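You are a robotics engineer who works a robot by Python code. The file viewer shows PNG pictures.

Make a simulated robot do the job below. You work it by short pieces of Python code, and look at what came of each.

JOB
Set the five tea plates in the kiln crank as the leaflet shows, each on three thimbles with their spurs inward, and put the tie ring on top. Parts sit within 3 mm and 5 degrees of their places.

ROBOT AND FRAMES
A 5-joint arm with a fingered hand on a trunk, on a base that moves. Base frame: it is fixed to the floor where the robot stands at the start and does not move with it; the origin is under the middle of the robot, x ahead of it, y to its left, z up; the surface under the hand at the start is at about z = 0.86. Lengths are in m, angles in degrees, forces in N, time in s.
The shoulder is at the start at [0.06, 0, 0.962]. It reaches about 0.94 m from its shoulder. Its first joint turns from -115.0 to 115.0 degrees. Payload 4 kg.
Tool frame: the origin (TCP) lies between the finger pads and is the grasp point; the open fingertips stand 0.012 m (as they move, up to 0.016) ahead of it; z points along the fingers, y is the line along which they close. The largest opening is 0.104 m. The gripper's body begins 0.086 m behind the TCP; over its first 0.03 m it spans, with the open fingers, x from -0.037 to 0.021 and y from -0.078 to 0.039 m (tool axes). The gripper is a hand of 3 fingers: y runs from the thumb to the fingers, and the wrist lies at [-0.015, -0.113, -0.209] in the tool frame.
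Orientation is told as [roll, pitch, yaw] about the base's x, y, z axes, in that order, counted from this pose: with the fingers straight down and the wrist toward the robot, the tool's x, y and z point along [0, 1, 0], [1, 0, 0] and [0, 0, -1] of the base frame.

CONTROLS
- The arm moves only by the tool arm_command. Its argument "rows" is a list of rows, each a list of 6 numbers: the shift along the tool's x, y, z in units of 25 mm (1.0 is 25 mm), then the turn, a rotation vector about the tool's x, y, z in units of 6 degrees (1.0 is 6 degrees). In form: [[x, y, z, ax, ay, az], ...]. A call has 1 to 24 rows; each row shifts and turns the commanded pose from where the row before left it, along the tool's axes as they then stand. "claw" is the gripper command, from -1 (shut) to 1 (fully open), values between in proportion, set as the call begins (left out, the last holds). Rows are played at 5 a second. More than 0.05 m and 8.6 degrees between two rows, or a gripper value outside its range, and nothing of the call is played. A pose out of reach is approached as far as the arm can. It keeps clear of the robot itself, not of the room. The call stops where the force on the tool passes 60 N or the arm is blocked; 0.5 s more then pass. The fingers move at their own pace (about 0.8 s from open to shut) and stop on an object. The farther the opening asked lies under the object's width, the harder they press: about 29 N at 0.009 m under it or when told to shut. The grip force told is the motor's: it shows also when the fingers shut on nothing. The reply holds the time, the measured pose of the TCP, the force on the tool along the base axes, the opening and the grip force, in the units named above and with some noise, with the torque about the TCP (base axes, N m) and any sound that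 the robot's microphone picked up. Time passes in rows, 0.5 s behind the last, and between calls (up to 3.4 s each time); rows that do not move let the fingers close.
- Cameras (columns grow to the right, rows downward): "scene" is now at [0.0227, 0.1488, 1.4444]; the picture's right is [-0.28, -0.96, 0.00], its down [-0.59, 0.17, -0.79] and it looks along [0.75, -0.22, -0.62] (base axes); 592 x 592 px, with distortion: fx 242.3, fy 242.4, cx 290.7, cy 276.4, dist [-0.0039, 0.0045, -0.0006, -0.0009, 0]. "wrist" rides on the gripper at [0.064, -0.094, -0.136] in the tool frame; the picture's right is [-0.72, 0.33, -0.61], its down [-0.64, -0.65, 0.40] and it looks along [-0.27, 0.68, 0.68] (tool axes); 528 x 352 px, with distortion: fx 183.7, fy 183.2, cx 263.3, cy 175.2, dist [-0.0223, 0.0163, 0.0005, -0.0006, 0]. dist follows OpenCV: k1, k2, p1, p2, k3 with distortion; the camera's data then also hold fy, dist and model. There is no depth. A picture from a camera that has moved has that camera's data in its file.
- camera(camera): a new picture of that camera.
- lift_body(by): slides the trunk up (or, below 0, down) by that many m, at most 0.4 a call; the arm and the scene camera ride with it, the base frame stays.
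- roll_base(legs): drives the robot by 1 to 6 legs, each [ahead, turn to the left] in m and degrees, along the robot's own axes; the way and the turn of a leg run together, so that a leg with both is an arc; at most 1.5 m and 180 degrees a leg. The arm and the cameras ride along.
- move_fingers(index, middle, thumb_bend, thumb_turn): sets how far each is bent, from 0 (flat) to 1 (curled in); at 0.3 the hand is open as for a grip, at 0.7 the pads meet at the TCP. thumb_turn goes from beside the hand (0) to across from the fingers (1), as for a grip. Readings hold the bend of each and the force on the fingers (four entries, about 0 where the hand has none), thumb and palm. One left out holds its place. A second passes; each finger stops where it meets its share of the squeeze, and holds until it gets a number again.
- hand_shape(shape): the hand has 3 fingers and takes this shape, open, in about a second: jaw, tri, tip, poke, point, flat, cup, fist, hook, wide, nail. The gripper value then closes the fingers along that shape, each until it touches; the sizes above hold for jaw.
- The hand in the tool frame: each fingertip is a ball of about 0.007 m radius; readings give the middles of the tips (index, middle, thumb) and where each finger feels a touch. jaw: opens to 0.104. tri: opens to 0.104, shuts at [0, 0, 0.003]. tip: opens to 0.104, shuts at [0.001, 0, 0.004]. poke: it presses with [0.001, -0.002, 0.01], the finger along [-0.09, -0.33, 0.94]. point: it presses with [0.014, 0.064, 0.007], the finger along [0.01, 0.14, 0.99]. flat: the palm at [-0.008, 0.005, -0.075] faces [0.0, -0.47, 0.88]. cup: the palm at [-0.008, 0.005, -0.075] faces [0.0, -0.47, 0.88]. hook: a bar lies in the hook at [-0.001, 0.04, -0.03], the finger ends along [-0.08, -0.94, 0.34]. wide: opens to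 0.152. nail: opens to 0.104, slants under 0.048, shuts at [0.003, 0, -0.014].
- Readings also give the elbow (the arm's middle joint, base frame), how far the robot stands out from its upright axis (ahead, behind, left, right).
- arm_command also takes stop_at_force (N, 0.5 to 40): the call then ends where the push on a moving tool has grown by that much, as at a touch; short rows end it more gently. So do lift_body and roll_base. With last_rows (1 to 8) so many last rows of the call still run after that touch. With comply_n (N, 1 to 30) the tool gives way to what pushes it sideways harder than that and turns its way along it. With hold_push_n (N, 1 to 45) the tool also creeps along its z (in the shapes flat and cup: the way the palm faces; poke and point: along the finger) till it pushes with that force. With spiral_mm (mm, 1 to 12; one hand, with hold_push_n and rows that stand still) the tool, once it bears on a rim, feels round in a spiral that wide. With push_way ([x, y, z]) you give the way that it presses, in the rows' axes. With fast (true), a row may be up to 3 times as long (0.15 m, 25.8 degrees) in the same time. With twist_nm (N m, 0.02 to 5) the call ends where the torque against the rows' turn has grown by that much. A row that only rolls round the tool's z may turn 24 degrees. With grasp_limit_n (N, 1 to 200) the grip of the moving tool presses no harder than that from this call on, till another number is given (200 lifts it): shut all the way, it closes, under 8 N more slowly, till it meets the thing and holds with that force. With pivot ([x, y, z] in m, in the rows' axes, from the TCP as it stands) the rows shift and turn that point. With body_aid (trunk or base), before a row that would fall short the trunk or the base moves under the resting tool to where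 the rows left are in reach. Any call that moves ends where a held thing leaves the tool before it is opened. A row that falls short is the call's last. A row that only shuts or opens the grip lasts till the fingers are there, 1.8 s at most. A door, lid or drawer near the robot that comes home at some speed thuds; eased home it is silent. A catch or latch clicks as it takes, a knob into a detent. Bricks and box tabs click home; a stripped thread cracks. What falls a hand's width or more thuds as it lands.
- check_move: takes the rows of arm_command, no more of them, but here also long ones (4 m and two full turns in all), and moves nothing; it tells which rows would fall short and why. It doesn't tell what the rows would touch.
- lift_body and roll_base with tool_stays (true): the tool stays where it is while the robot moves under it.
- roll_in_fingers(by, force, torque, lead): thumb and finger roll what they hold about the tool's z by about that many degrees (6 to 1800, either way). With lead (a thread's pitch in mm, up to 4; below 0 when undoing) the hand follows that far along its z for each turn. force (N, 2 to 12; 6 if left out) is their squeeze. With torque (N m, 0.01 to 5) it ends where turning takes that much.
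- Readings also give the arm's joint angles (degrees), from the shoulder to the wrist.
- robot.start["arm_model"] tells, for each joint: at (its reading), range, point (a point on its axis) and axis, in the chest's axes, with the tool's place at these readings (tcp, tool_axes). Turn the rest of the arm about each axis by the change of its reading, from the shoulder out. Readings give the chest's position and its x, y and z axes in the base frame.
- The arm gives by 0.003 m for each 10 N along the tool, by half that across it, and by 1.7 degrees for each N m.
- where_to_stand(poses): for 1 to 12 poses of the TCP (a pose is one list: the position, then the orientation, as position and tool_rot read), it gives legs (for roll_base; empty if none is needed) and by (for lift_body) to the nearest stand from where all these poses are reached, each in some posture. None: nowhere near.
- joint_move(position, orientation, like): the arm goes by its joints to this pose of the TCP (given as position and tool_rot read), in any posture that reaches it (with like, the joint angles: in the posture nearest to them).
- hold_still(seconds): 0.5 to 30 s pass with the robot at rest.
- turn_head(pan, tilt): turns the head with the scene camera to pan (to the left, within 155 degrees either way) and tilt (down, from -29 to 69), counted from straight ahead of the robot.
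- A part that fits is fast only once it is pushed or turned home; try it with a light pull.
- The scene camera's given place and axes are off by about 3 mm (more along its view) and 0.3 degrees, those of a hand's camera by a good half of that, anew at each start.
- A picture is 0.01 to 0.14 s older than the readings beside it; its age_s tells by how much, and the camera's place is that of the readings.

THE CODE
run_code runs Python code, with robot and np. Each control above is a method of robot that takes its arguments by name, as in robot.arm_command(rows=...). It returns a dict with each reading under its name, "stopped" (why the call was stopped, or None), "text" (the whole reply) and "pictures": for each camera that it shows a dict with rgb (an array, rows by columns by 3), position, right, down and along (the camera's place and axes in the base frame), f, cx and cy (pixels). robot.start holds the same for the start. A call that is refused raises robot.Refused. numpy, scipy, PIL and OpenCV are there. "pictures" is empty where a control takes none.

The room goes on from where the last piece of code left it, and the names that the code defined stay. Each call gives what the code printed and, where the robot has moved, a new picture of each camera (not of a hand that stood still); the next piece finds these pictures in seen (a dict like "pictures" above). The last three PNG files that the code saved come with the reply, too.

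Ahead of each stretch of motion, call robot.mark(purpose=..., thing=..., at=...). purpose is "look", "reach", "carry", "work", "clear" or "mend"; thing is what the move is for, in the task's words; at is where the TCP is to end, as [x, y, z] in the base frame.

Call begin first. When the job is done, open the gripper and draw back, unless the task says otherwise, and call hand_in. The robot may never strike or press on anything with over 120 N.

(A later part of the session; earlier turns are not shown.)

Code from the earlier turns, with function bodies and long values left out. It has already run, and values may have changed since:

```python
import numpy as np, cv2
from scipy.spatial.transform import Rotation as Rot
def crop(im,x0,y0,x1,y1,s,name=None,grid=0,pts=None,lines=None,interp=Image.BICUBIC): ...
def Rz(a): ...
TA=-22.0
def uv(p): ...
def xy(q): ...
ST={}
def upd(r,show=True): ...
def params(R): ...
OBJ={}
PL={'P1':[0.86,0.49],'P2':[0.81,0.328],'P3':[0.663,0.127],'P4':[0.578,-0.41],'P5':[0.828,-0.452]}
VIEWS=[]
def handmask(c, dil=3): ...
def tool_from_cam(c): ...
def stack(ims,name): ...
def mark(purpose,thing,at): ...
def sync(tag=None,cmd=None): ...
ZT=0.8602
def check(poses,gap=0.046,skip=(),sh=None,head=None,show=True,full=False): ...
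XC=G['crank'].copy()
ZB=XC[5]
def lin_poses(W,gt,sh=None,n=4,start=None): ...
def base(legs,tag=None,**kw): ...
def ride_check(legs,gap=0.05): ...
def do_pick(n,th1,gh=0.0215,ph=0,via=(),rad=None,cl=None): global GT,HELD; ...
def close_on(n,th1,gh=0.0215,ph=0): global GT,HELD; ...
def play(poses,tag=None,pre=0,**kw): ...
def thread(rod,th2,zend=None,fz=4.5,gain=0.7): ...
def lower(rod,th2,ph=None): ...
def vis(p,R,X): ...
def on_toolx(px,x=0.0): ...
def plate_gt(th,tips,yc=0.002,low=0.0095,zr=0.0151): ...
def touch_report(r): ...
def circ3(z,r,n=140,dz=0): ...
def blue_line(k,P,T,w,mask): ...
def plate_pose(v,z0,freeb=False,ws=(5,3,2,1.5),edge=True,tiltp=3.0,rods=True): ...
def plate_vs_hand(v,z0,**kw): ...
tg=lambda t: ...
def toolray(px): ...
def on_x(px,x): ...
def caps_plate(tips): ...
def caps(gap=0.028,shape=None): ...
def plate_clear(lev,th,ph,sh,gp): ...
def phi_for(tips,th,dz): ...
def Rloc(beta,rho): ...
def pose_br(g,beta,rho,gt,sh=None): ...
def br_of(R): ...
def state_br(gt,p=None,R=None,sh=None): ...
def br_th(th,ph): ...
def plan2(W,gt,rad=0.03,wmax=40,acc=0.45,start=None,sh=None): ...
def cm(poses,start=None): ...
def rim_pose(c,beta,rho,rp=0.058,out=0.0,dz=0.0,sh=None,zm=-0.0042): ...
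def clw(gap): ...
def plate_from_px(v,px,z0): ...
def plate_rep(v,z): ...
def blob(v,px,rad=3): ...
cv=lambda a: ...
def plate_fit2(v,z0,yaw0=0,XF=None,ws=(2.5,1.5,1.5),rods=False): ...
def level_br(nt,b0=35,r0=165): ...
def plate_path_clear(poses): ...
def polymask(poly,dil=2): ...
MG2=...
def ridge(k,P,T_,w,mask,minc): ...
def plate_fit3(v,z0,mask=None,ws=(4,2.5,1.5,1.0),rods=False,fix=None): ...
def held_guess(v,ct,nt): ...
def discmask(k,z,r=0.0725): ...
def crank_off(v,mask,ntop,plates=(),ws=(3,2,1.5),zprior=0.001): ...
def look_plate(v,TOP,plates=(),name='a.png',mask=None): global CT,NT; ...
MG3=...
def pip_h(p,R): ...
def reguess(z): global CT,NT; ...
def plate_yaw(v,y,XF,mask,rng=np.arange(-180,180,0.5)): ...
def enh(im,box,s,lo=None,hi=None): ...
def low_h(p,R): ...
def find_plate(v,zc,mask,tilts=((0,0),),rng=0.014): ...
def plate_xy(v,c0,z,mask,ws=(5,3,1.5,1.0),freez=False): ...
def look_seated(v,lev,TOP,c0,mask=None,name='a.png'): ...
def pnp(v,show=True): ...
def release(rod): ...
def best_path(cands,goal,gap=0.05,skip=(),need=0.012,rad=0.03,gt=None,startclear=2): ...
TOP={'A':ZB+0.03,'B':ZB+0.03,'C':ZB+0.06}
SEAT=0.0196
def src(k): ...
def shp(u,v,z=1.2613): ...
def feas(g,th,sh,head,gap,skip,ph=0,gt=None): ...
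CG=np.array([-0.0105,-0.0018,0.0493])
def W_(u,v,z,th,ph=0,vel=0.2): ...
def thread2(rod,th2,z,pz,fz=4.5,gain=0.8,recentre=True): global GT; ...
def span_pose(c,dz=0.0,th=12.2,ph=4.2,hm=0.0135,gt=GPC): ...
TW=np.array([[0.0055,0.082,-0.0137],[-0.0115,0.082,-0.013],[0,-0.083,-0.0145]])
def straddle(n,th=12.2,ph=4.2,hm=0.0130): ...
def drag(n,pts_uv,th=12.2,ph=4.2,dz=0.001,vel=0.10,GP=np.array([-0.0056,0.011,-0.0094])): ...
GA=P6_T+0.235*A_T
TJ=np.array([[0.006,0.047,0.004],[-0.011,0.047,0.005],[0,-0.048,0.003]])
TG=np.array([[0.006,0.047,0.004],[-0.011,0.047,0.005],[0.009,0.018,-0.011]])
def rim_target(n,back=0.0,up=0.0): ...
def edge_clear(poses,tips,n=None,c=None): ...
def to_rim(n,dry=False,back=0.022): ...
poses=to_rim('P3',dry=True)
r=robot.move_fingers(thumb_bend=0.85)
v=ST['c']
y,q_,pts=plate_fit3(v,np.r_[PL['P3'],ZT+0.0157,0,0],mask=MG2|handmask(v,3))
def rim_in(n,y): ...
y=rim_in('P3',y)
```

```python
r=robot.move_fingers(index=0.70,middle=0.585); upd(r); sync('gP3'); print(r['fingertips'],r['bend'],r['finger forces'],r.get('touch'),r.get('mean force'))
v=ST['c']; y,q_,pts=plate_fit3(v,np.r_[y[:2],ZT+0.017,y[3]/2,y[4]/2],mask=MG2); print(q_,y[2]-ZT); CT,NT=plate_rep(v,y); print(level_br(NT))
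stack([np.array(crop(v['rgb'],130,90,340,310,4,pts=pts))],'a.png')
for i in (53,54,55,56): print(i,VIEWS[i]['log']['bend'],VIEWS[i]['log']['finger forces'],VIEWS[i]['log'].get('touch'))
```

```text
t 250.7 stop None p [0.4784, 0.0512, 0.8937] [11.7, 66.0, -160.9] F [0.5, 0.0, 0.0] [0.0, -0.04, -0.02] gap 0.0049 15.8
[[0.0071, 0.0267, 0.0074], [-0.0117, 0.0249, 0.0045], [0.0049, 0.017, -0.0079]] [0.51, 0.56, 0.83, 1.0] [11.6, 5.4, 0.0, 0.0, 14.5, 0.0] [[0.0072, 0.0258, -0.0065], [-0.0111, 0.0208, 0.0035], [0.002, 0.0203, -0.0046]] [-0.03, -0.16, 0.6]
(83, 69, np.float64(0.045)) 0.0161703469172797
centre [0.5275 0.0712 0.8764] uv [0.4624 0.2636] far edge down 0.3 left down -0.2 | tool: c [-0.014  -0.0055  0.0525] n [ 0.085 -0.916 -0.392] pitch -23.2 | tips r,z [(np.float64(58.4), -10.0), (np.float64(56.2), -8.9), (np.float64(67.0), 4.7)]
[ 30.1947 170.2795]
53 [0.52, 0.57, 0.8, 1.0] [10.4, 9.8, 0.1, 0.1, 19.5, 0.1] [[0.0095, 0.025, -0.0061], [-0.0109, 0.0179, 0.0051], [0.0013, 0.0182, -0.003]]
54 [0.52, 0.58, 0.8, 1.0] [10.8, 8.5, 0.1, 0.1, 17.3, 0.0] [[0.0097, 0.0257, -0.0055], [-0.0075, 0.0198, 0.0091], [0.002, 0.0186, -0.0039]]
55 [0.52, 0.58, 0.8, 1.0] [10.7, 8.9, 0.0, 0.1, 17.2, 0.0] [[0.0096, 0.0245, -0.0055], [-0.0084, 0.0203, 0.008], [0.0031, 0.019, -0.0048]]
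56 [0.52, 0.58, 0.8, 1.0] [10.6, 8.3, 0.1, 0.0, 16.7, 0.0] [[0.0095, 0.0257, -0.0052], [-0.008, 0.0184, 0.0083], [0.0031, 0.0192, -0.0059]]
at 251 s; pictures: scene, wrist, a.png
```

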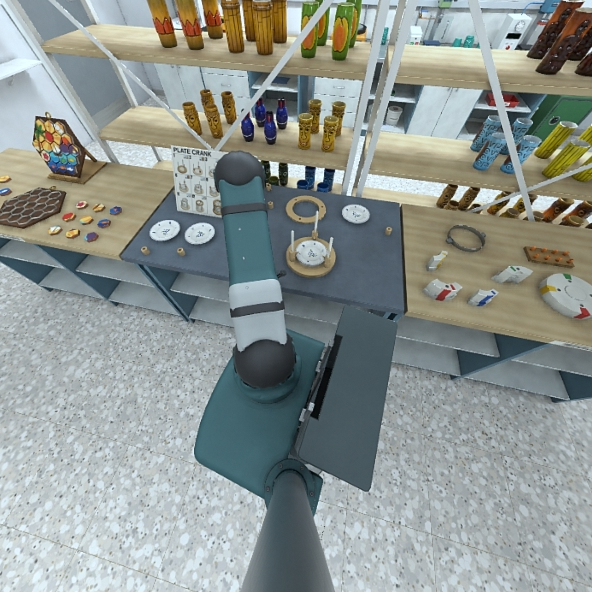

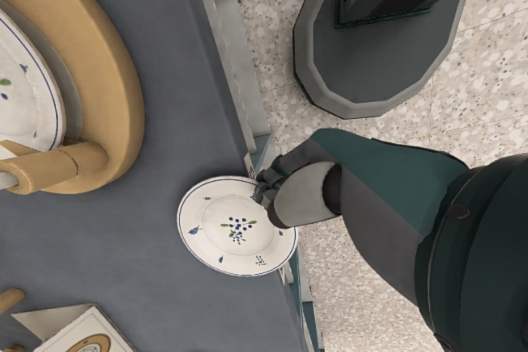

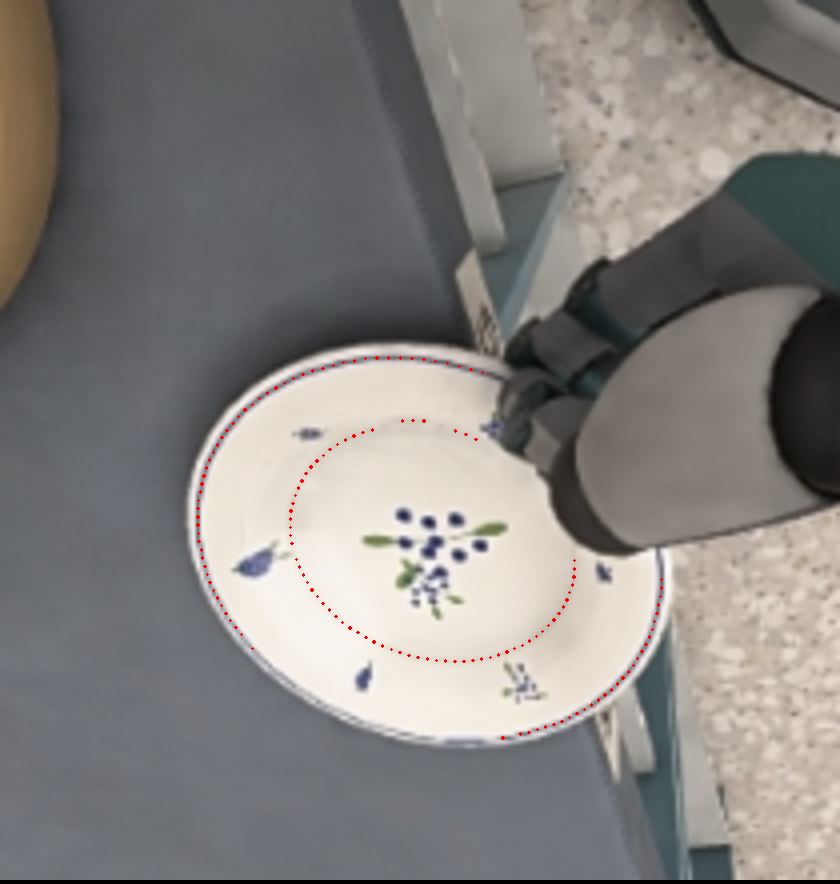

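```python
for i,c0 in ((53,[-0.011,-0.004,0.052]),(54,[-0.010,-0.001,0.055]),(55,[-0.009,-0.001,0.055]),(56,[-0.009,-0.001,0.055])):
    x=VIEWS[i]; nt0=np.array([0.085,-0.916,-0.392]) if i==53 else np.linalg.solve(Rloc(38,160),[0,0,1.])
    yy,q_,pts=plate_fit3(x,held_guess(x,np.array(c0),nt0),mask=MG2,ws=(6,4,2.5,1.5,1.0)); print(i,q_); ct,nt=plate_rep(x,yy); print(level_br(nt))
```

```text
53 (88, 69, np.float64(0.053))
centre [ 0.3577 -0.355   0.8781] uv [ 0.4646 -0.1952] far edge down 1.5 left down -2.1 | tool: c [-0.0103 -0.0056  0.0523] n [ 0.122 -0.922 -0.368] pitch -21.8 | tips r,z [(np.float64(57.9), -9.7), (np.float64(55.0), -9.4), (np.float64(66.5), 6.1)]
[ 31.9166 166.6755]
54 (75, 72, np.float64(0.047))
centre [ 0.3571 -0.3573  0.8967] uv [ 0.465  -0.1975] far edge down 5.1 left down -5.8 | tool: c [-0.0093 -0.0018  0.0541] n [ 0.191 -0.938 -0.29 ] pitch -17.2 | tips r,z [(np.float64(57.2), -8.5), (np.float64(55.9), -8.7), (np.float64(65.4), 4.6)]
[ 37.2335 161.5613]
55 (75, 72, np.float64(0.046))
centre [ 0.4075 -0.3421  0.9347] uv [ 0.506  -0.1645] far edge down 0.9 left down -0.4 | tool: c [-0.0093 -0.0016  0.0542] n [ 0.199 -0.938 -0.284] pitch -16.8 | tips r,z [(np.float64(57.2), -8.6), (np.float64(55.9), -8.9), (np.float64(65.7), 5.5)]
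[ 37.7178 161.0029]
56 (80, 69, np.float64(0.049))
centre [ 0.5913 -0.1695  1.0782] uv [0.6117 0.0644] far edge down 1.7 left down -1.6 | tool: c [-0.0085 -0.0008  0.0551] n [ 0.229 -0.937 -0.262] pitch -15.6 | tips r,z [(np.float64(57.5), -8.2), (np.float64(54.8), -8.6), (np.float64(66.2), 5.6)]
[ 39.3477 158.8015]
at 251 s; pictures: none, as the robot has not moved
```

```python
def lift_plate(n,be=36.5,ro=163):
    global CT,NT
    s=state_br(CT); ad=np.r_[Rz(TA+10)[:2,0],0]
    poses=plan2([[*(s[:3]+[0,0,0.012]),33,167,0.03],[*(s[:3]+[0,0,0.035]+0.012*ad),be,ro,0.05]],CT,rad=0.008,wmax=12,acc=0.15); tips=np.array(ST['r']['fingertips']); ec=edge_clear(poses,tips); print(ec); assert ec[2]>0.5 and ec[0][0]>0.002
    mark('carry','tea plate',np.r_[XC[:2]-0.052*Rz(TA)[:2,0],ZB+0.03*ST['lev']+SEAT+0.026]); r=play(poses,'up'+n); print(r['fingertips'],r['bend'],r['finger forces']); OBJ.pop(n,None)
    v=ST['c']; y,q_,pts=plate_fit3(v,held_guess(v,CT+[0.001,0.003,0.002],np.linalg.solve(Rloc(be,ro),[0,0,1.])),mask=MG2,ws=(6,4,2.5,1.5,1.0)); print(q_); CT,NT=plate_rep(v,y); print(level_br(NT))
    stack([np.array(crop(v['rgb'],130,90,340,310,4,pts=pts))],'a.png'); return y
y=lift_plate('P3')
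```

```text
((np.float64(0.0017), 'ftip', 0), (1,), np.float64(5.1))
Traceback (most recent call last):
  File "code174", line 8, in <module>
    y=lift_plate('P3')
  File "code174", line 4, in lift_plate
    poses=plan2([[*(s[:3]+[0,0,0.012]),33,167,0.03],[*(s[:3]+[0,0,0.035]+0.012*ad),be,ro,0.05]],CT,rad=0.008,wmax=12,acc=0.15); tips=np.array(ST['r']['fingertips']); ec=edge_clear(poses,tips); print(ec); assert ec[2]>0.5 and ec[0][0]>0.002
                                                                                                                                                                                                                   ^^^^^^^^^^^^^^^^^^^^^^^^^^^^
AssertionError
at 251 s; pictures: none, as the robot has not moved
```

```python
def lift_plate(n,be=36.5,ro=163):
    global CT,NT
    s=state_br(CT); ad=np.r_[Rz(TA+10)[:2,0],0]
    poses=plan2([[*(s[:3]+[0,0,0.012]),33,167,0.03],[*(s[:3]+[0,0,0.035]+0.012*ad),be,ro,0.05]],CT,rad=0.008,wmax=12,acc=0.15); tips=np.array(ST['r']['fingertips']); ec=edge_clear(poses[1:],tips); print(ec); assert ec[2]>0.5 and ec[0][0]>0.001
    mark('carry','tea plate',np.r_[XC[:2]-0.052*Rz(TA)[:2,0],ZB+0.03*ST['lev']+SEAT+0.026]); r=play(poses,'up'+n); print(r['fingertips'],r['bend'],r['finger forces']); OBJ.pop(n,None)
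    v=ST['c']; y,q_,pts=plate_fit3(v,held_guess(v,CT+[0.001,0.003,0.002],np.linalg.solve(Rloc(be,ro),[0,0,1.])),mask=MG2,ws=(6,4,2.5,1.5,1.0)); print(q_); CT,NT=plate_rep(v,y); print(level_br(NT))
    stack([np.array(crop(v['rgb'],130,90,340,310,4,pts=pts))],'a.png'); return y
y=lift_plate('P3')
```

```text
((np.float64(0.0043), 'ftip', 0), (1,), np.float64(5.7))
t 252.5 F [-0.5, 0.7, -1.9] gap 0.0048 14.9  
  err mm [0.4 1.9 0. ] deg [-0.03  0.01  0.29]
[[0.0071, 0.0267, 0.0074], [-0.0117, 0.0249, 0.0045], [0.0059, 0.018, -0.0095]] [0.51, 0.56, 0.83, 1.0] [11.9, 5.1, 0.0, 0.1, 13.0, 0.1]
(66, 69, np.float64(0.043))
centre [0.5409 0.0691 0.9006] uv [0.4756 0.2667] far edge down 6.5 left down -1.8 | tool: c [-0.0139  0.0046  0.0567] n [ 0.211 -0.959 -0.189] pitch -11.2 | tips r,z [(np.float64(57.5), -7.4), (np.float64(55.3), -9.1), (np.float64(70.3), 3.9)]
[ 43.2671 162.0729]
at 252 s; pictures: scene, wrist, a.png
```

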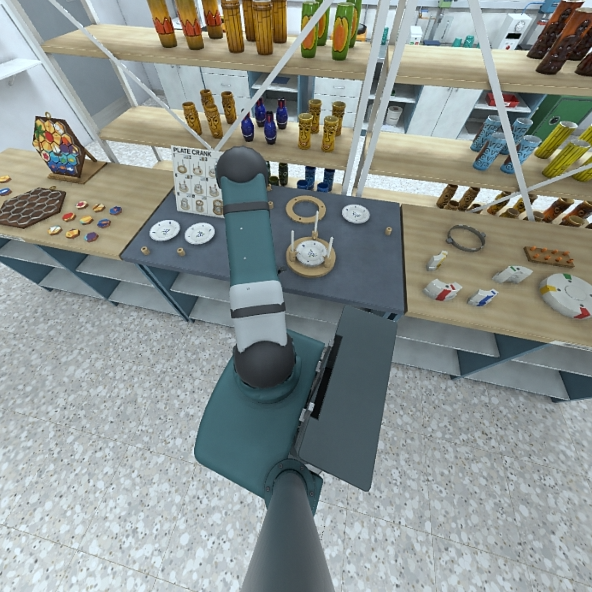

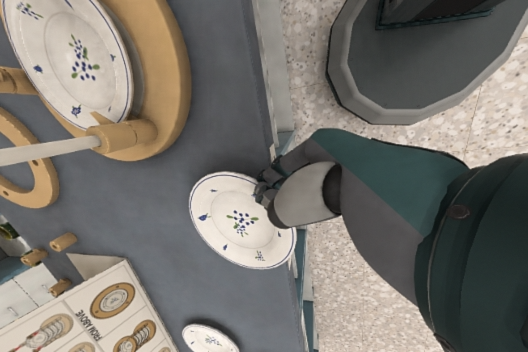

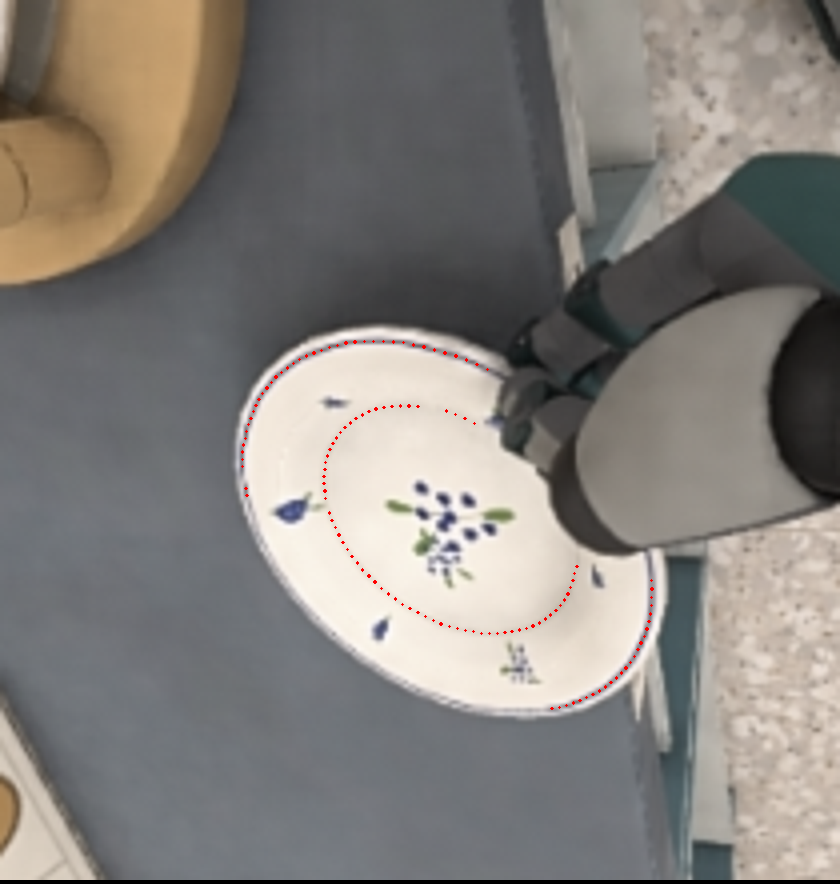

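```python
r=robot.hold_still(seconds=0.5); upd(r); sync('holdP3'); print(r['fingertips'],r['bend'],r['finger forces'],r.get('touch'),r.get('mean force'))
v=ST['c']; y,q_,pts=plate_fit3(v,held_guess(v,CT,NT),mask=MG2); print(q_); CT,NT=plate_rep(v,y); print(level_br(NT))
stack([np.array(crop(v['rgb'],130,90,340,310,4,pts=pts))],'a.png')
```

```text
t 253.0 stop None p [0.4898, 0.0479, 0.9248] [30.1, 69.6, -138.9] F [-0.5, -0.1, -1.8] [-0.03, 0.09, 0.0] gap 0.0048 15.3
[[0.0071, 0.0267, 0.0074], [-0.0117, 0.0249, 0.0045], [0.0059, 0.018, -0.0095]] [0.51, 0.56, 0.83, 1.0] [11.8, 5.2, 0.0, 0.0, 13.1, 0.1] [[0.007, 0.0262, -0.0077], [-0.0098, 0.0198, 0.0061], [0.0039, 0.0205, -0.0087]] [-0.33, -0.02, -1.38]
(65, 71, np.float64(0.043))
centre [0.5398 0.0688 0.9009] uv [0.4747 0.266 ] far edge down 6.6 left down -1.9 | tool: c [-0.0139  0.0046  0.0567] n [ 0.211 -0.959 -0.189] pitch -11.2 | tips r,z [(np.float64(57.5), -7.4), (np.float64(55.3), -9.1), (np.float64(70.3), 3.9)]
[ 43.269  162.0835]
at 253 s; pictures: scene, wrist, a.png
```

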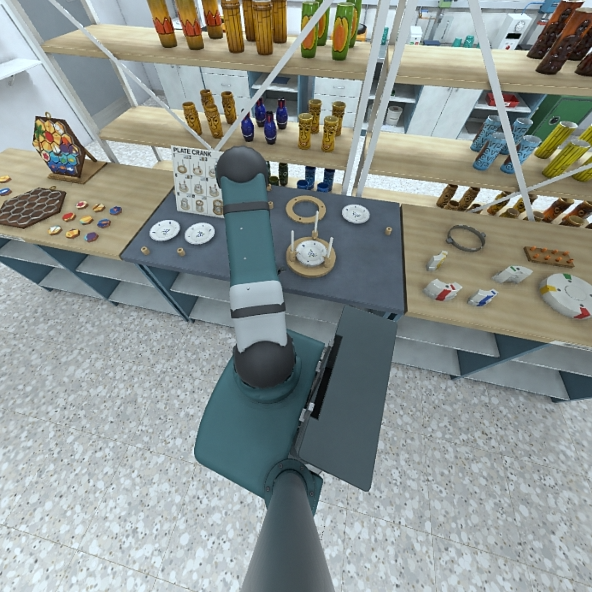

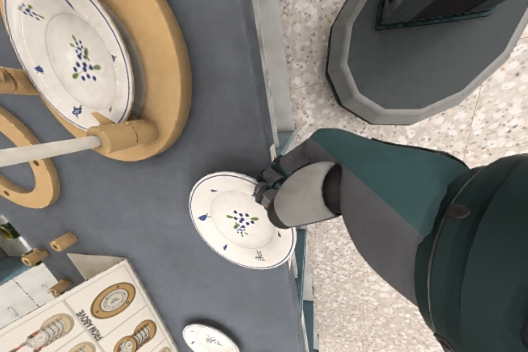

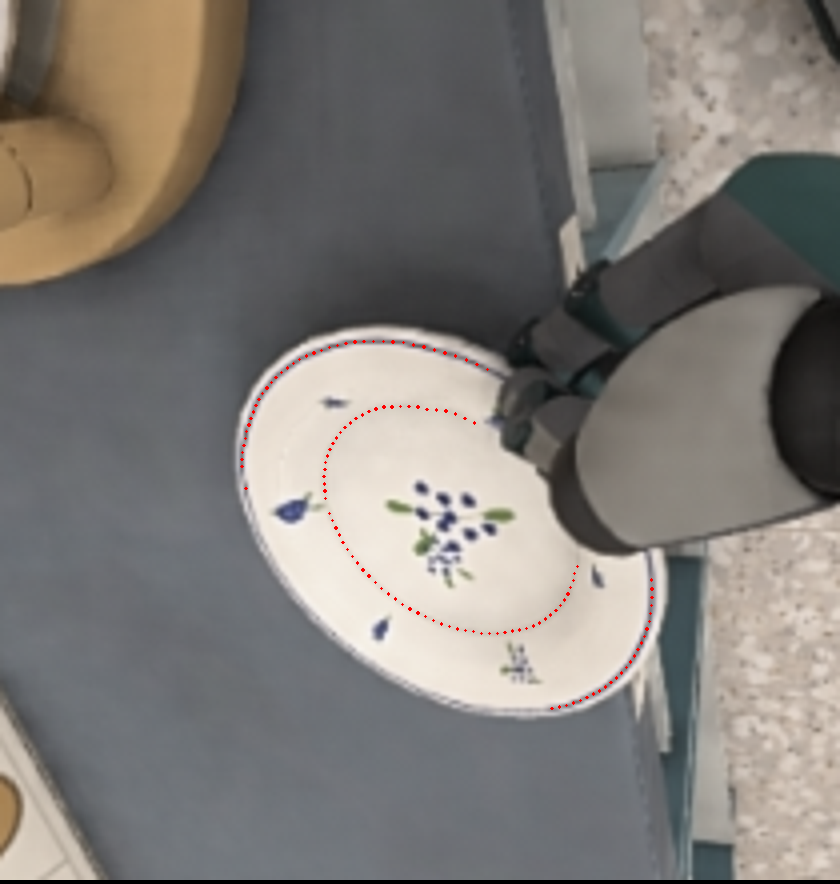

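```python
ST['ptips']=np.array(ST['r']['fingertips'])
def plan_over(vias,be,ro,zo=1.084):
    W=[[*xy(w[:2]),w[2],be,ro,w[3]] for w in vias]+[[*XC[:2],1.112,be,ro,0.14],[*XC[:2],zo,be,ro,0.06]]
    poses=plan2(W,CT,rad=[0.06]*len(vias)+[0.02],wmax=20,acc=0.25); c_=check(poses,skip=['P3']); print('plate',plate_path_clear(poses),edge_clear(poses,ST['ptips'])); return poses
be,ro=level_br(NT)
poses=plan_over([(0.535,0.285,0.97,0.14),(0.60,0.235,1.115,0.16)],be,ro); r=cm(poses)
pe,Re,az=pose_br(np.r_[XC[:2],ZB+0.03+SEAT],32,168,np.array([-0.014,-0.004,0.053])); print(check([(pe,Re)]))
```

```text
19 rows; joint margins [28. 34.  6. 66.  9.] | clear: table 33(ftip@0) rodB 36(ftip@18) rodC 42(ftip@10) sC 92(ftip@5) crank 105(ftip@2)
plate (np.float64(0.012), 'A', 18) ((np.float64(0.0327), 'ftip', 0), (1,), np.float64(5.6))
every row is in reach
fingertips at the last pose, as now bent (base frame): [[0.535, -0.179, 1.077], [0.537, -0.16, 1.076], [0.522, -0.172, 1.09]]
1 rows; joint margins [28. 64. 22. 92.  4.] | clear: sB 25(ftip@0) crank 32(ftip@0) rodB 34(ftip@0) table 54(ftip@0) sC 64(ftip@0)
(np.float64(0.024555505467741025), np.float64(4.000000004205731))
at 253 s; pictures: scene, wrist
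```

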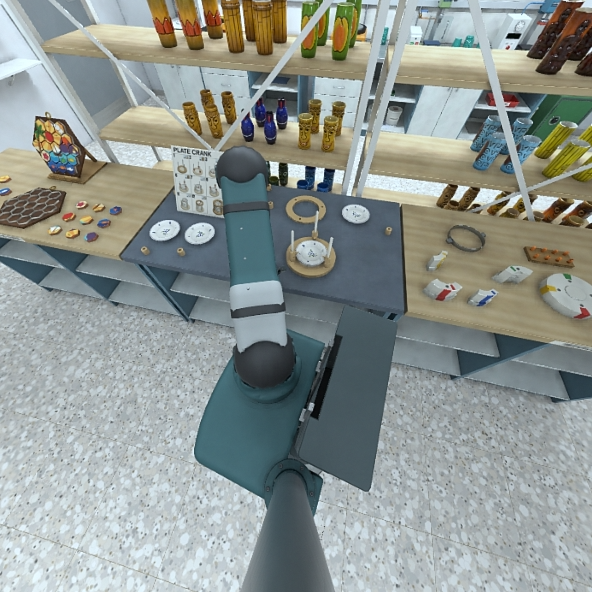

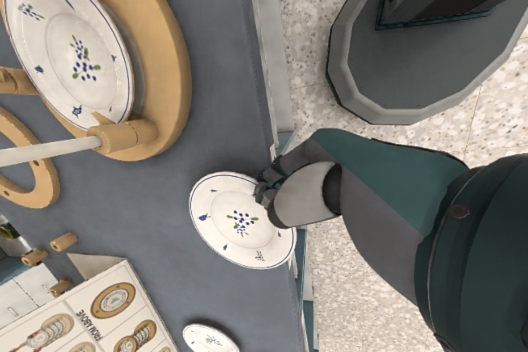

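```python
r=play(poses,'overP3'); print(r['fingertips'],r['bend'],r['finger forces'])
y,d=look_plate(ST['c'],TOP,plates=[ST['plate_top']]); print(level_br(NT),d)
```

```text
t 257.1 F [-0.2, 0.4, -1.7] gap 0.0049 15.0  
  err mm [-1.5 -1.3  1.2] deg [-0.02 -0.1  -0.08]
[[0.0071, 0.0267, 0.0074], [-0.0117, 0.0249, 0.0045], [0.0059, 0.018, -0.0095]] [0.51, 0.56, 0.83, 1.0] [11.6, 5.4, 0.0, 0.0, 12.9, 0.0]
(71, 68, np.float64(0.045))
centre [ 0.591  -0.169   1.0838] uv [0.6112 0.0647] far edge down 1.4 left down -0.9 | tool: c [-0.0144  0.006   0.0575] n [ 0.227 -0.96  -0.164] pitch -9.7 | tips r,z [(np.float64(57.9), -6.8), (np.float64(55.6), -8.8), (np.float64(70.9), 4.1)]
crank off mm [-0.13 -0.83  1.2 ] {'A': 0, 'B': 48, 'C': 14, 'base': 18, 'disc': 0} med 0.08
plate - crank (uv mm) [-0.5494 -0.7888] z above base 200.6
[ 44.8808 161.2631] [-0.0001 -0.0008  0.0012]
at 257 s; pictures: scene, wrist, a.png
```

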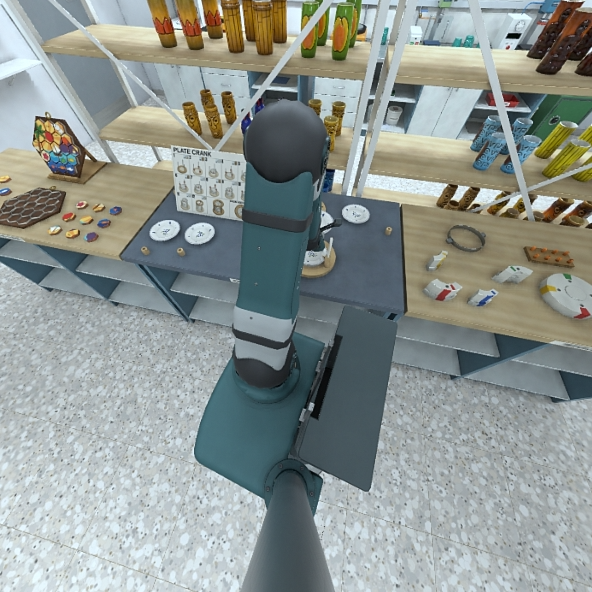

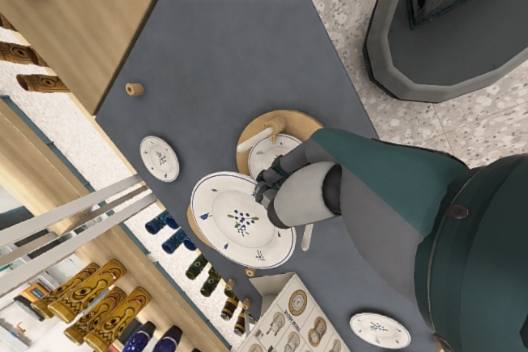

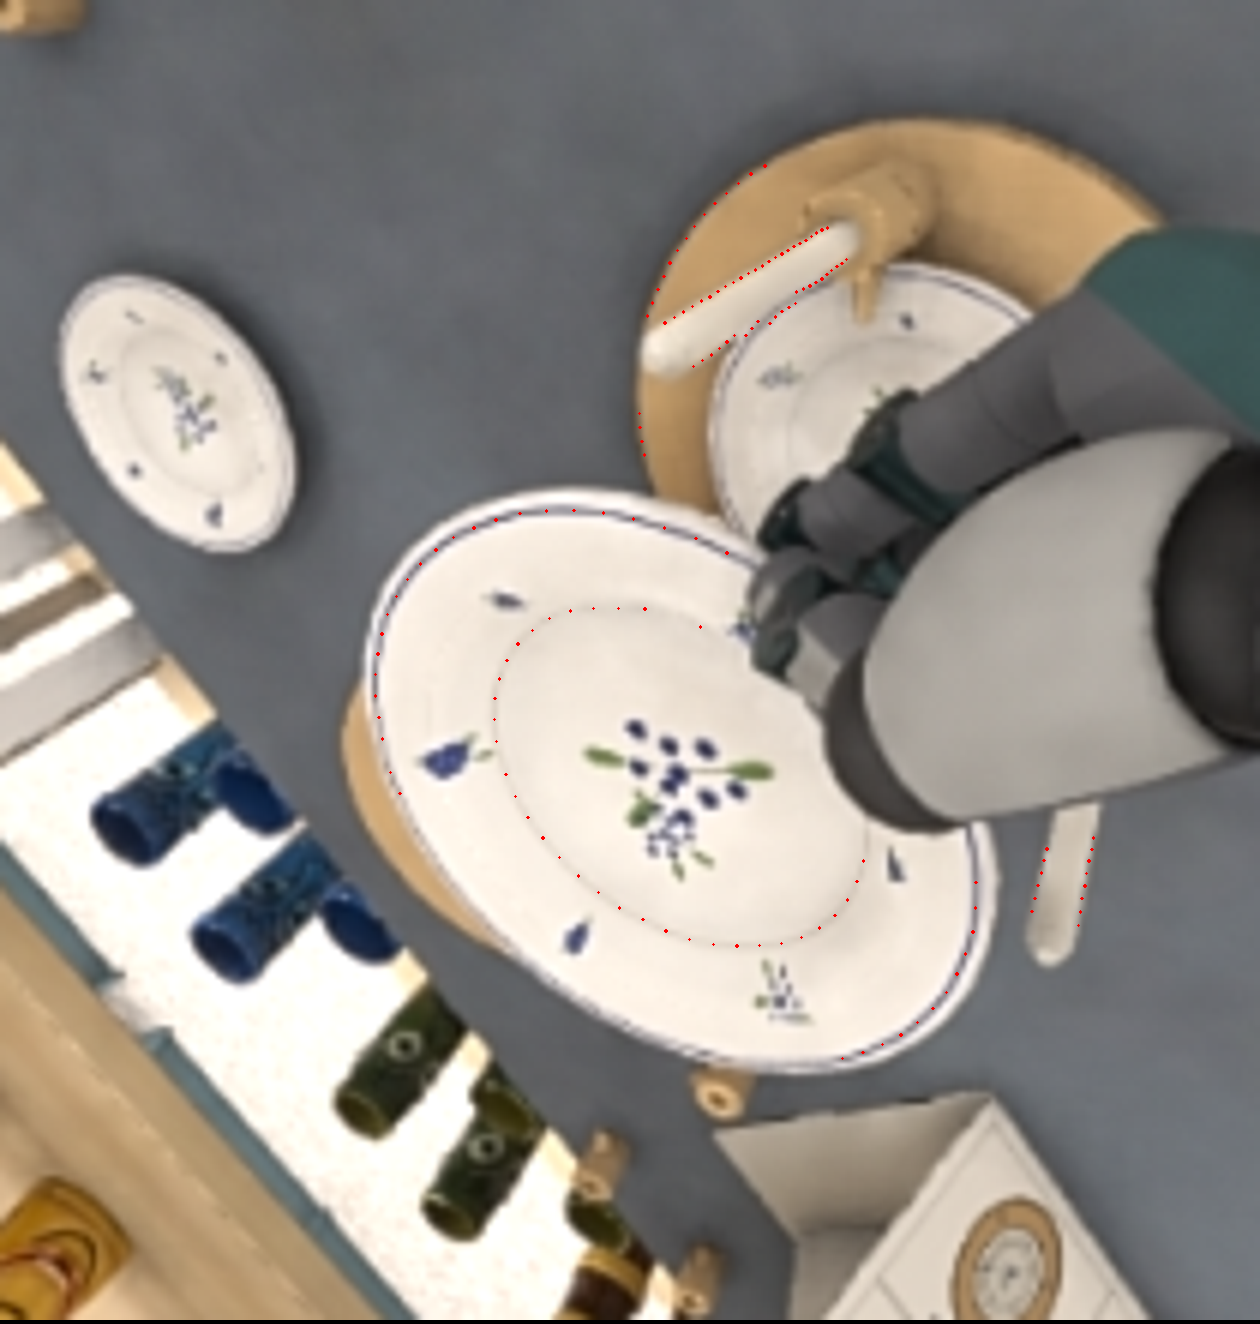

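```python
zs=ZB+0.03*ST['lev']+SEAT; tgt=XC[:2]+xy([-0.001,0])
poses=plan2([[*tgt,zs+0.06,43,162,0.08],[*tgt,zs+0.022,41,163,0.05]],CT,rad=0.01,wmax=15,acc=0.2); print(check(poses))
r=play(poses,'lowP3'); print(r['fingertips'],r['bend'],r['finger forces'])
y,d=look_plate(ST['c'],TOP,plates=[ST['plate_top']]); print(level_br(NT),d)
```

```text
12 rows; joint margins [28. 40. 10. 79.  9.] | clear: sB 23(ftip@11) rodB 29(ftip@2) crank 58(ftip@11) sC 67(ftip@11) rodC 76(ftip@11)
(np.float64(0.022917500036177856), np.float64(9.000000005914188))
t 260.1 F [0.4, -0.1, -1.3] gap 0.0052 14.2  
  err mm [0.9 1.1 0.4] deg [-0.08 -0.22  0.21]
[[0.0071, 0.0267, 0.0074], [-0.0117, 0.0249, 0.0045], [0.0066, 0.0167, -0.0102]] [0.51, 0.55, 0.83, 1.0] [10.9, 5.7, 0.1, 0.0, 13.0, 0.0]
(59, 65, np.float64(0.054))
centre [ 0.5922 -0.1662  0.952 ] uv [0.6113 0.0678] far edge down 5.1 left down -1.9 | tool: c [-0.0148  0.008   0.0582] n [ 0.227 -0.964 -0.134] pitch -7.9 | tips r,z [(np.float64(58.1), -6.2), (np.float64(55.8), -8.4), (np.float64(72.0), 5.7)]
crank off mm [0.56 0.82 0.24] {'A': 48, 'B': 38, 'C': 42, 'base': 18, 'disc': 0} med 0.09
plate - crank (uv mm) [-0.4946  0.5397] z above base 69.8
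[ 46.5605 161.7395] [0.0006 0.0008 0.0002]
at 260 s; pictures: scene, wrist, a.png
```

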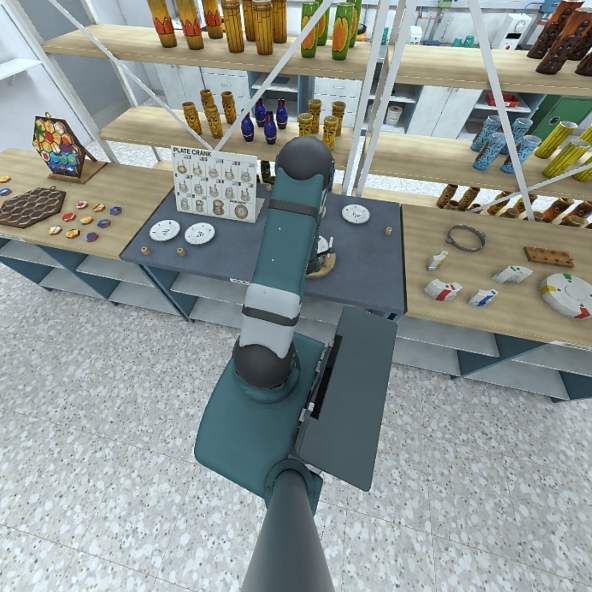

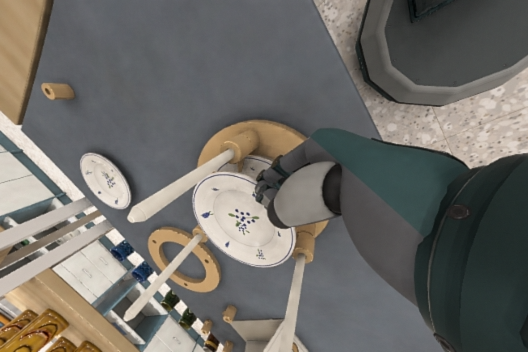

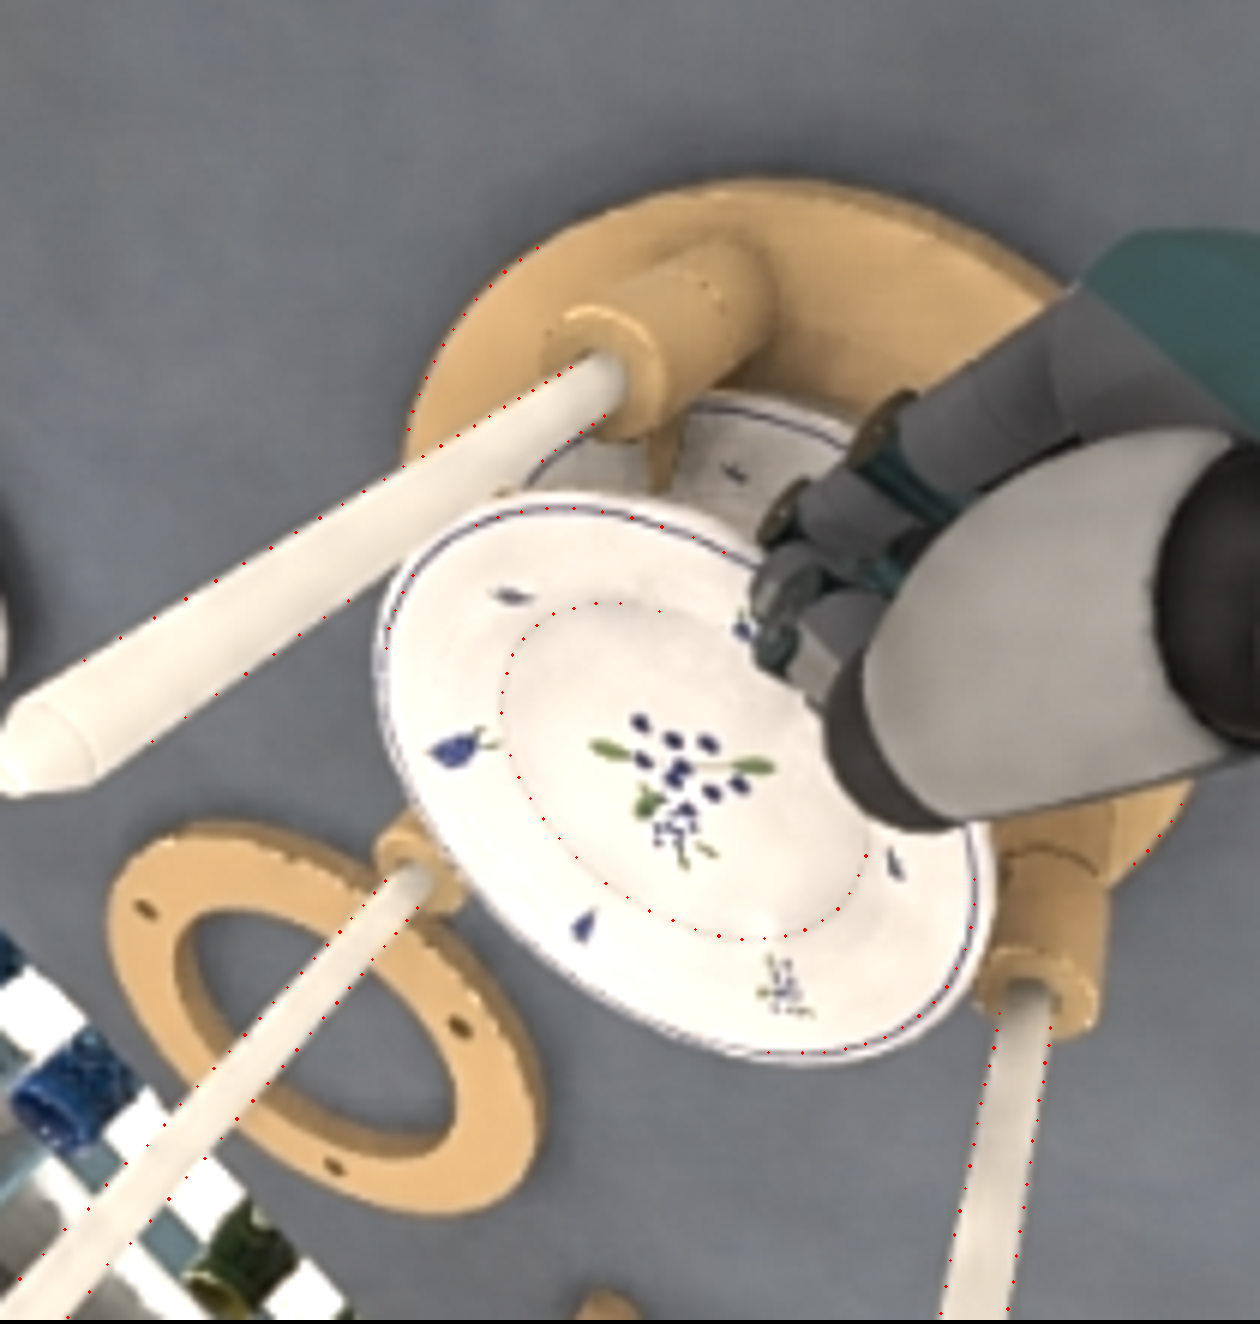

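```python
def seat_plate(d,be=32,ro=168,du=-0.0025,dv=0.0,up=0.001,mid=True):
    global CT,NT
    tips=np.array(ST['r']['fingertips']); HP=0.5*(tips[0]+tips[1])+0.003*NT
    nf=np.linalg.solve(Rloc(be,ro),[0,0,1.]); ax=np.cross(NT,nf); Q=Rot.from_rotvec(ax/np.linalg.norm(ax)*np.arcsin(np.linalg.norm(ax))).as_matrix(); cf=HP+Q@(CT-HP)
    tips_z=[(t-cf)@nf for t in tips]; print('final centre in tool',cf,'tips z',np.round(tips_z,4))
    zs=ZB+0.03*ST['lev']+SEAT; p_c,R_c=tool_from_cam(ST['c']); e=ST['p']-p_c     # readings vs fused picture pose
    c=np.r_[XC[:2]+d[:2]+xy([du,dv]),zs+d[2]]+e; pe,Re,az=pose_br(c,be,ro,cf); he=pe+Re@HP; he[2]=c[2]-0.0094+0.003+up
    s=state_br(HP); print('hinge move uv',uv(he[:2]-s[:2])*1000,(he[2]-s[2])*1000,'e',e*1000)
    W=([[*(0.4*s[:2]+0.6*he[:2]),he[2]+0.010,s[3]-1,s[4]+0.5,0.03]] if mid else [])+[[*he,be,ro,0.015]]
    poses=plan2(W,HP,rad=0.006,wmax=9,acc=0.1); c_=check(poses); assert c_[0]>0.004
    r=play(poses+[poses[-1]],'seatP',stop_at_force=4); print(r['fingertips'],r['bend'],r['finger forces'],r.get('touch')); CT,NT=cf,nf
    y,d=look_plate(ST['c'],TOP,plates=[ST['plate_top']]); print(level_br(NT),d,'knuckle over lower rim mm',round(low_h(*tool_from_cam(ST['c']))-(ST['plate_top']+0.0007-ZB+d[2])*1000,1)); return y,d
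y,d=seat_plate(d)
```

```text
final centre in tool [-0.0134 -0.0025  0.0544] tips z [-0.0075 -0.0069  0.0081]
hinge move uv [-3.0895  2.6397] -25.58709440906459 e [0. 0. 0.]
10 rows; joint margins [28. 63. 16. 78.  4.] | clear: sB 24(ftip@0) rodB 32(ftip@0) crank 33(ftip@9) table 55(ftip@9) sC 63(ftip@9)
t 262.5 F [-0.7, 0.0, -1.1] gap 0.0052 16.3  
  err mm [-0.  -0.7  0.6] deg [0.13 0.21 0.11]
[[0.0071, 0.0267, 0.0074], [-0.0117, 0.0249, 0.0045], [0.004, 0.0179, -0.0103]] [0.51, 0.55, 0.83, 1.0] [10.8, 6.3, 0.0, 0.0, 15.1, 0.0] [[0.0075, 0.0266, -0.0054], [-0.0113, 0.0207, 0.0032], [0.0021, 0.0208, -0.0037]]
(76, 68, np.float64(0.04))
centre [ 0.5907 -0.164   0.9323] uv [0.6091 0.0692] far edge down 0.2 left down 0.1 | tool: c [-0.0158 -0.0039  0.0538] n [ 0.108 -0.924 -0.366] pitch -21.6 | tips r,z [(np.float64(59.5), -8.8), (np.float64(56.7), -8.1), (np.float64(70.3), 5.5)]
crank off mm [0.74 0.45 0.42] {'A': 39, 'B': 37, 'C': 32, 'base': 19, 'disc': 0} med 0.08
plate - crank (uv mm) [-3.046  2.257] z above base 50.0
[ 31.9305 168.2579] [0.0007 0.0004 0.0004] knuckle over lower rim mm 4.4
at 263 s; pictures: scene, wrist, a.png
```

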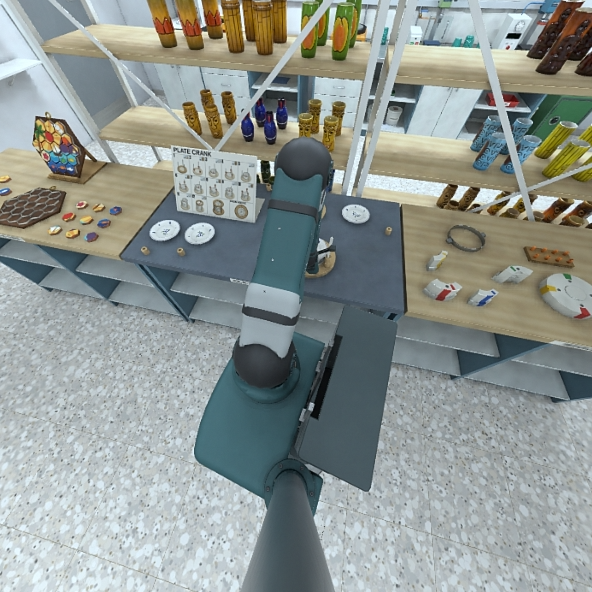

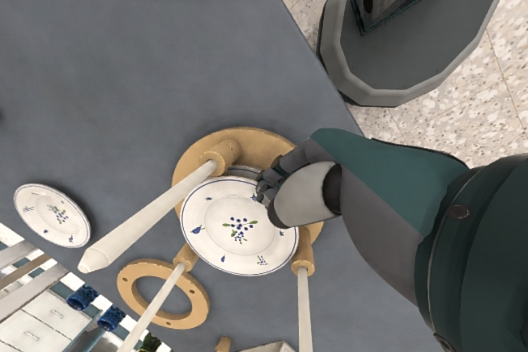

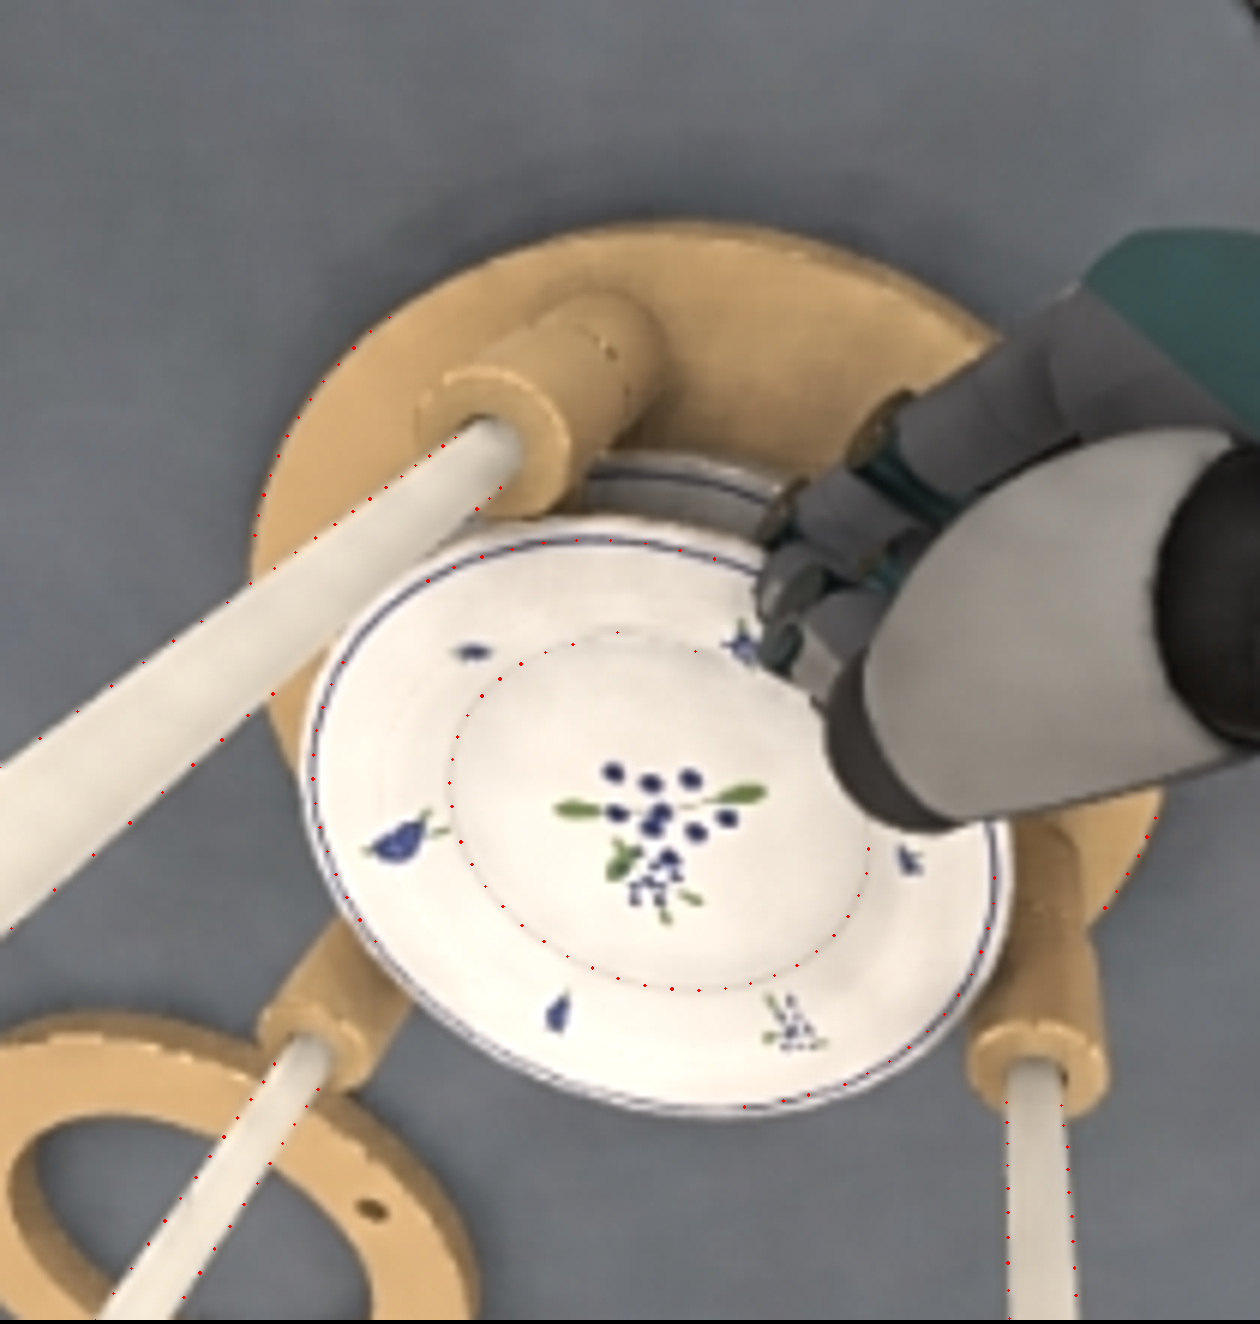

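```python
for i in (58,59):
    x=VIEWS[i]; m=MG2 if i==58 else MG3
    y0=find_plate(x,ZB+SEAT,m); yy,q_,pts=plate_fit3(x,y0,mask=m,rods=True); print(i,q_,'off uv',(uv(yy[:2]-XC[:2])*1000).round(1),round((yy[2]-ZB)*1000,1)); plate_rep(x,yy); print(x['log']['bend'],x['log']['finger forces'],x['log'].get('mean force'))
print([(x['tag'],x['log']['bend'],np.round(np.array(x['tips'])[2]*1000).tolist()) for x in VIEWS[44:70] if 'log' in x and x['log'].get('shape')=='fingers'])
```

```text
58 (85, 70, np.float64(0.056)) off uv [ 0.4 -0.1] 24.1
centre [ 0.5923 -0.1679  0.906 ] uv [0.612  0.0662] far edge down 3.9 left down 4.3 | tool: c [-0.0085  0.0023  0.0559] n [ 0.138 -0.958 -0.252] pitch -14.7 | tips r,z [(np.float64(56.8), -7.6), (np.float64(54.9), -9.4), (np.float64(67.8), 5.3)]
[0.52, 0.56, 0.82, 1.0] [11.8, 8.8, 0.0, 0.1, 12.5, 0.1] None
59 (66, 45, np.float64(0.062)) off uv [5.1 3.5] 22.7
centre [ 0.598  -0.1663  0.9046] uv [0.6167 0.0698] far edge down 4.1 left down 6.0 | tool: c [-0.0119  0.001   0.0609] n [ 0.109 -0.961 -0.253] pitch -14.7 | tips r,z [(np.float64(64.4), -5.6), (np.float64(61.4), -6.8), (np.float64(51.2), 34.7)]
[0.57, 0.57, 0.61, 1.0] [0.5, 3.8, 0.1, 0.1, 0.0, 0.0] [0.02, 0.1, 3.43]
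[('th85', [0.39, 0.39, 0.86, 1.0], [9.0, 18.0, -11.0]), ('P4g2a', [0.39, 0.39, 0.85, 1.0], [9.0, 18.0, -11.0]), ('P4g2b', [0.52, 0.57, 0.8, 1.0], [5.0, 14.0, -10.0]), ('P4g2c', [0.52, 0.58, 0.8, 1.0], [5.0, 15.0, -8.0]), ('P4g2d', [0.52, 0.58, 0.8, 1.0], [6.0, 14.0, -8.0]), ('P4over', [0.52, 0.58, 0.8, 1.0], [6.0, 14.0, -8.0]), ('P4low', [0.52, 0.58, 0.8, 1.0], [6.0, 14.0, -8.0]), ('P4seat', [0.52, 0.56, 0.82, 1.0], [6.0, 16.0, -9.0]), ('P4rel', [0.57, 0.57, 0.61, 1.0], [0.0, -19.0, 4.0]), ('P4pitch', [0.55, 0.56, 0.61, 1.0], [-0.0, -18.0, 4.0]), ('P4lat', [0.55, 0.58, 0.61, 1.0], [-0.0, -18.0, 4.0]), ('P4lat2', [0.55, 0.58, 0.61, 1.0], [-0.0, -18.0, 4.0]), ('P4lat3', [0.55, 0.57, 0.61, 1.0], [-0.0, -18.0, 4.0]), ('P4lat4', [0.56, 0.55, 0.61, 1.0], [-0.0, -18.0, 4.0]), ('P4ext', [0.45, 0.48, 0.62, 1.0], [-0.0, -18.0, 4.0]), ('P4lat5', [0.45, 0.46, 0.62, 1.0], [-0.0, -18.0, 4.0])]
at 263 s; pictures: none, as the robot has not moved
```

```python
def shift(du,dv,dz,tag,vel=0.008,n=None,**kw):
    dd=np.r_[xy([du,dv]),dz]; s=state_br(CT); poses=plan2([[*(s[:3]+dd),s[3],s[4],vel]],CT,acc=0.05); return play(poses+[poses[-1]],tag,**kw)
r=shift(0.0033,-0.0028,0.0025,'ctrP3'); print(r['fingertips'],r['bend'],r['finger forces'])
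y,d=look_plate(ST['c'],TOP,plates=[ST['plate_top']]); print('knuckle',round(low_h(*tool_from_cam(ST['c']))-(ST['plate_top']+0.0007-ZB+d[2])*1000,1))
```

```text
t 264.0 F [0.5, 1.3, 0.0] gap 0.0052 16.1  
  err mm [-1.1  1.1 -1.4] deg [-0.08 -0.03  0.19]
[[0.0071, 0.0267, 0.0074], [-0.0118, 0.0268, 0.0052], [0.004, 0.0179, -0.0103]] [0.51, 0.55, 0.83, 1.0] [10.7, 6.2, 0.0, 0.0, 14.7, 0.0]
(71, 67, np.float64(0.05))
centre [ 0.5915 -0.1657  0.9327] uv [0.6105 0.0679] far edge down 0.8 left down 0.5 | tool: c [-0.0166 -0.0031  0.0538] n [ 0.105 -0.929 -0.356] pitch -20.9 | tips r,z [(np.float64(59.4), -8.7), (np.float64(56.4), -10.0), (np.float64(70.4), 5.4)]
crank off mm [0.13 0.52 0.08] {'A': 36, 'B': 35, 'C': 32, 'base': 19, 'disc': 0} med 0.11
plate - crank (uv mm) [-1.043  1.117] z above base 50.6
knuckle 5.9
at 264 s; pictures: scene, wrist, a.png
```

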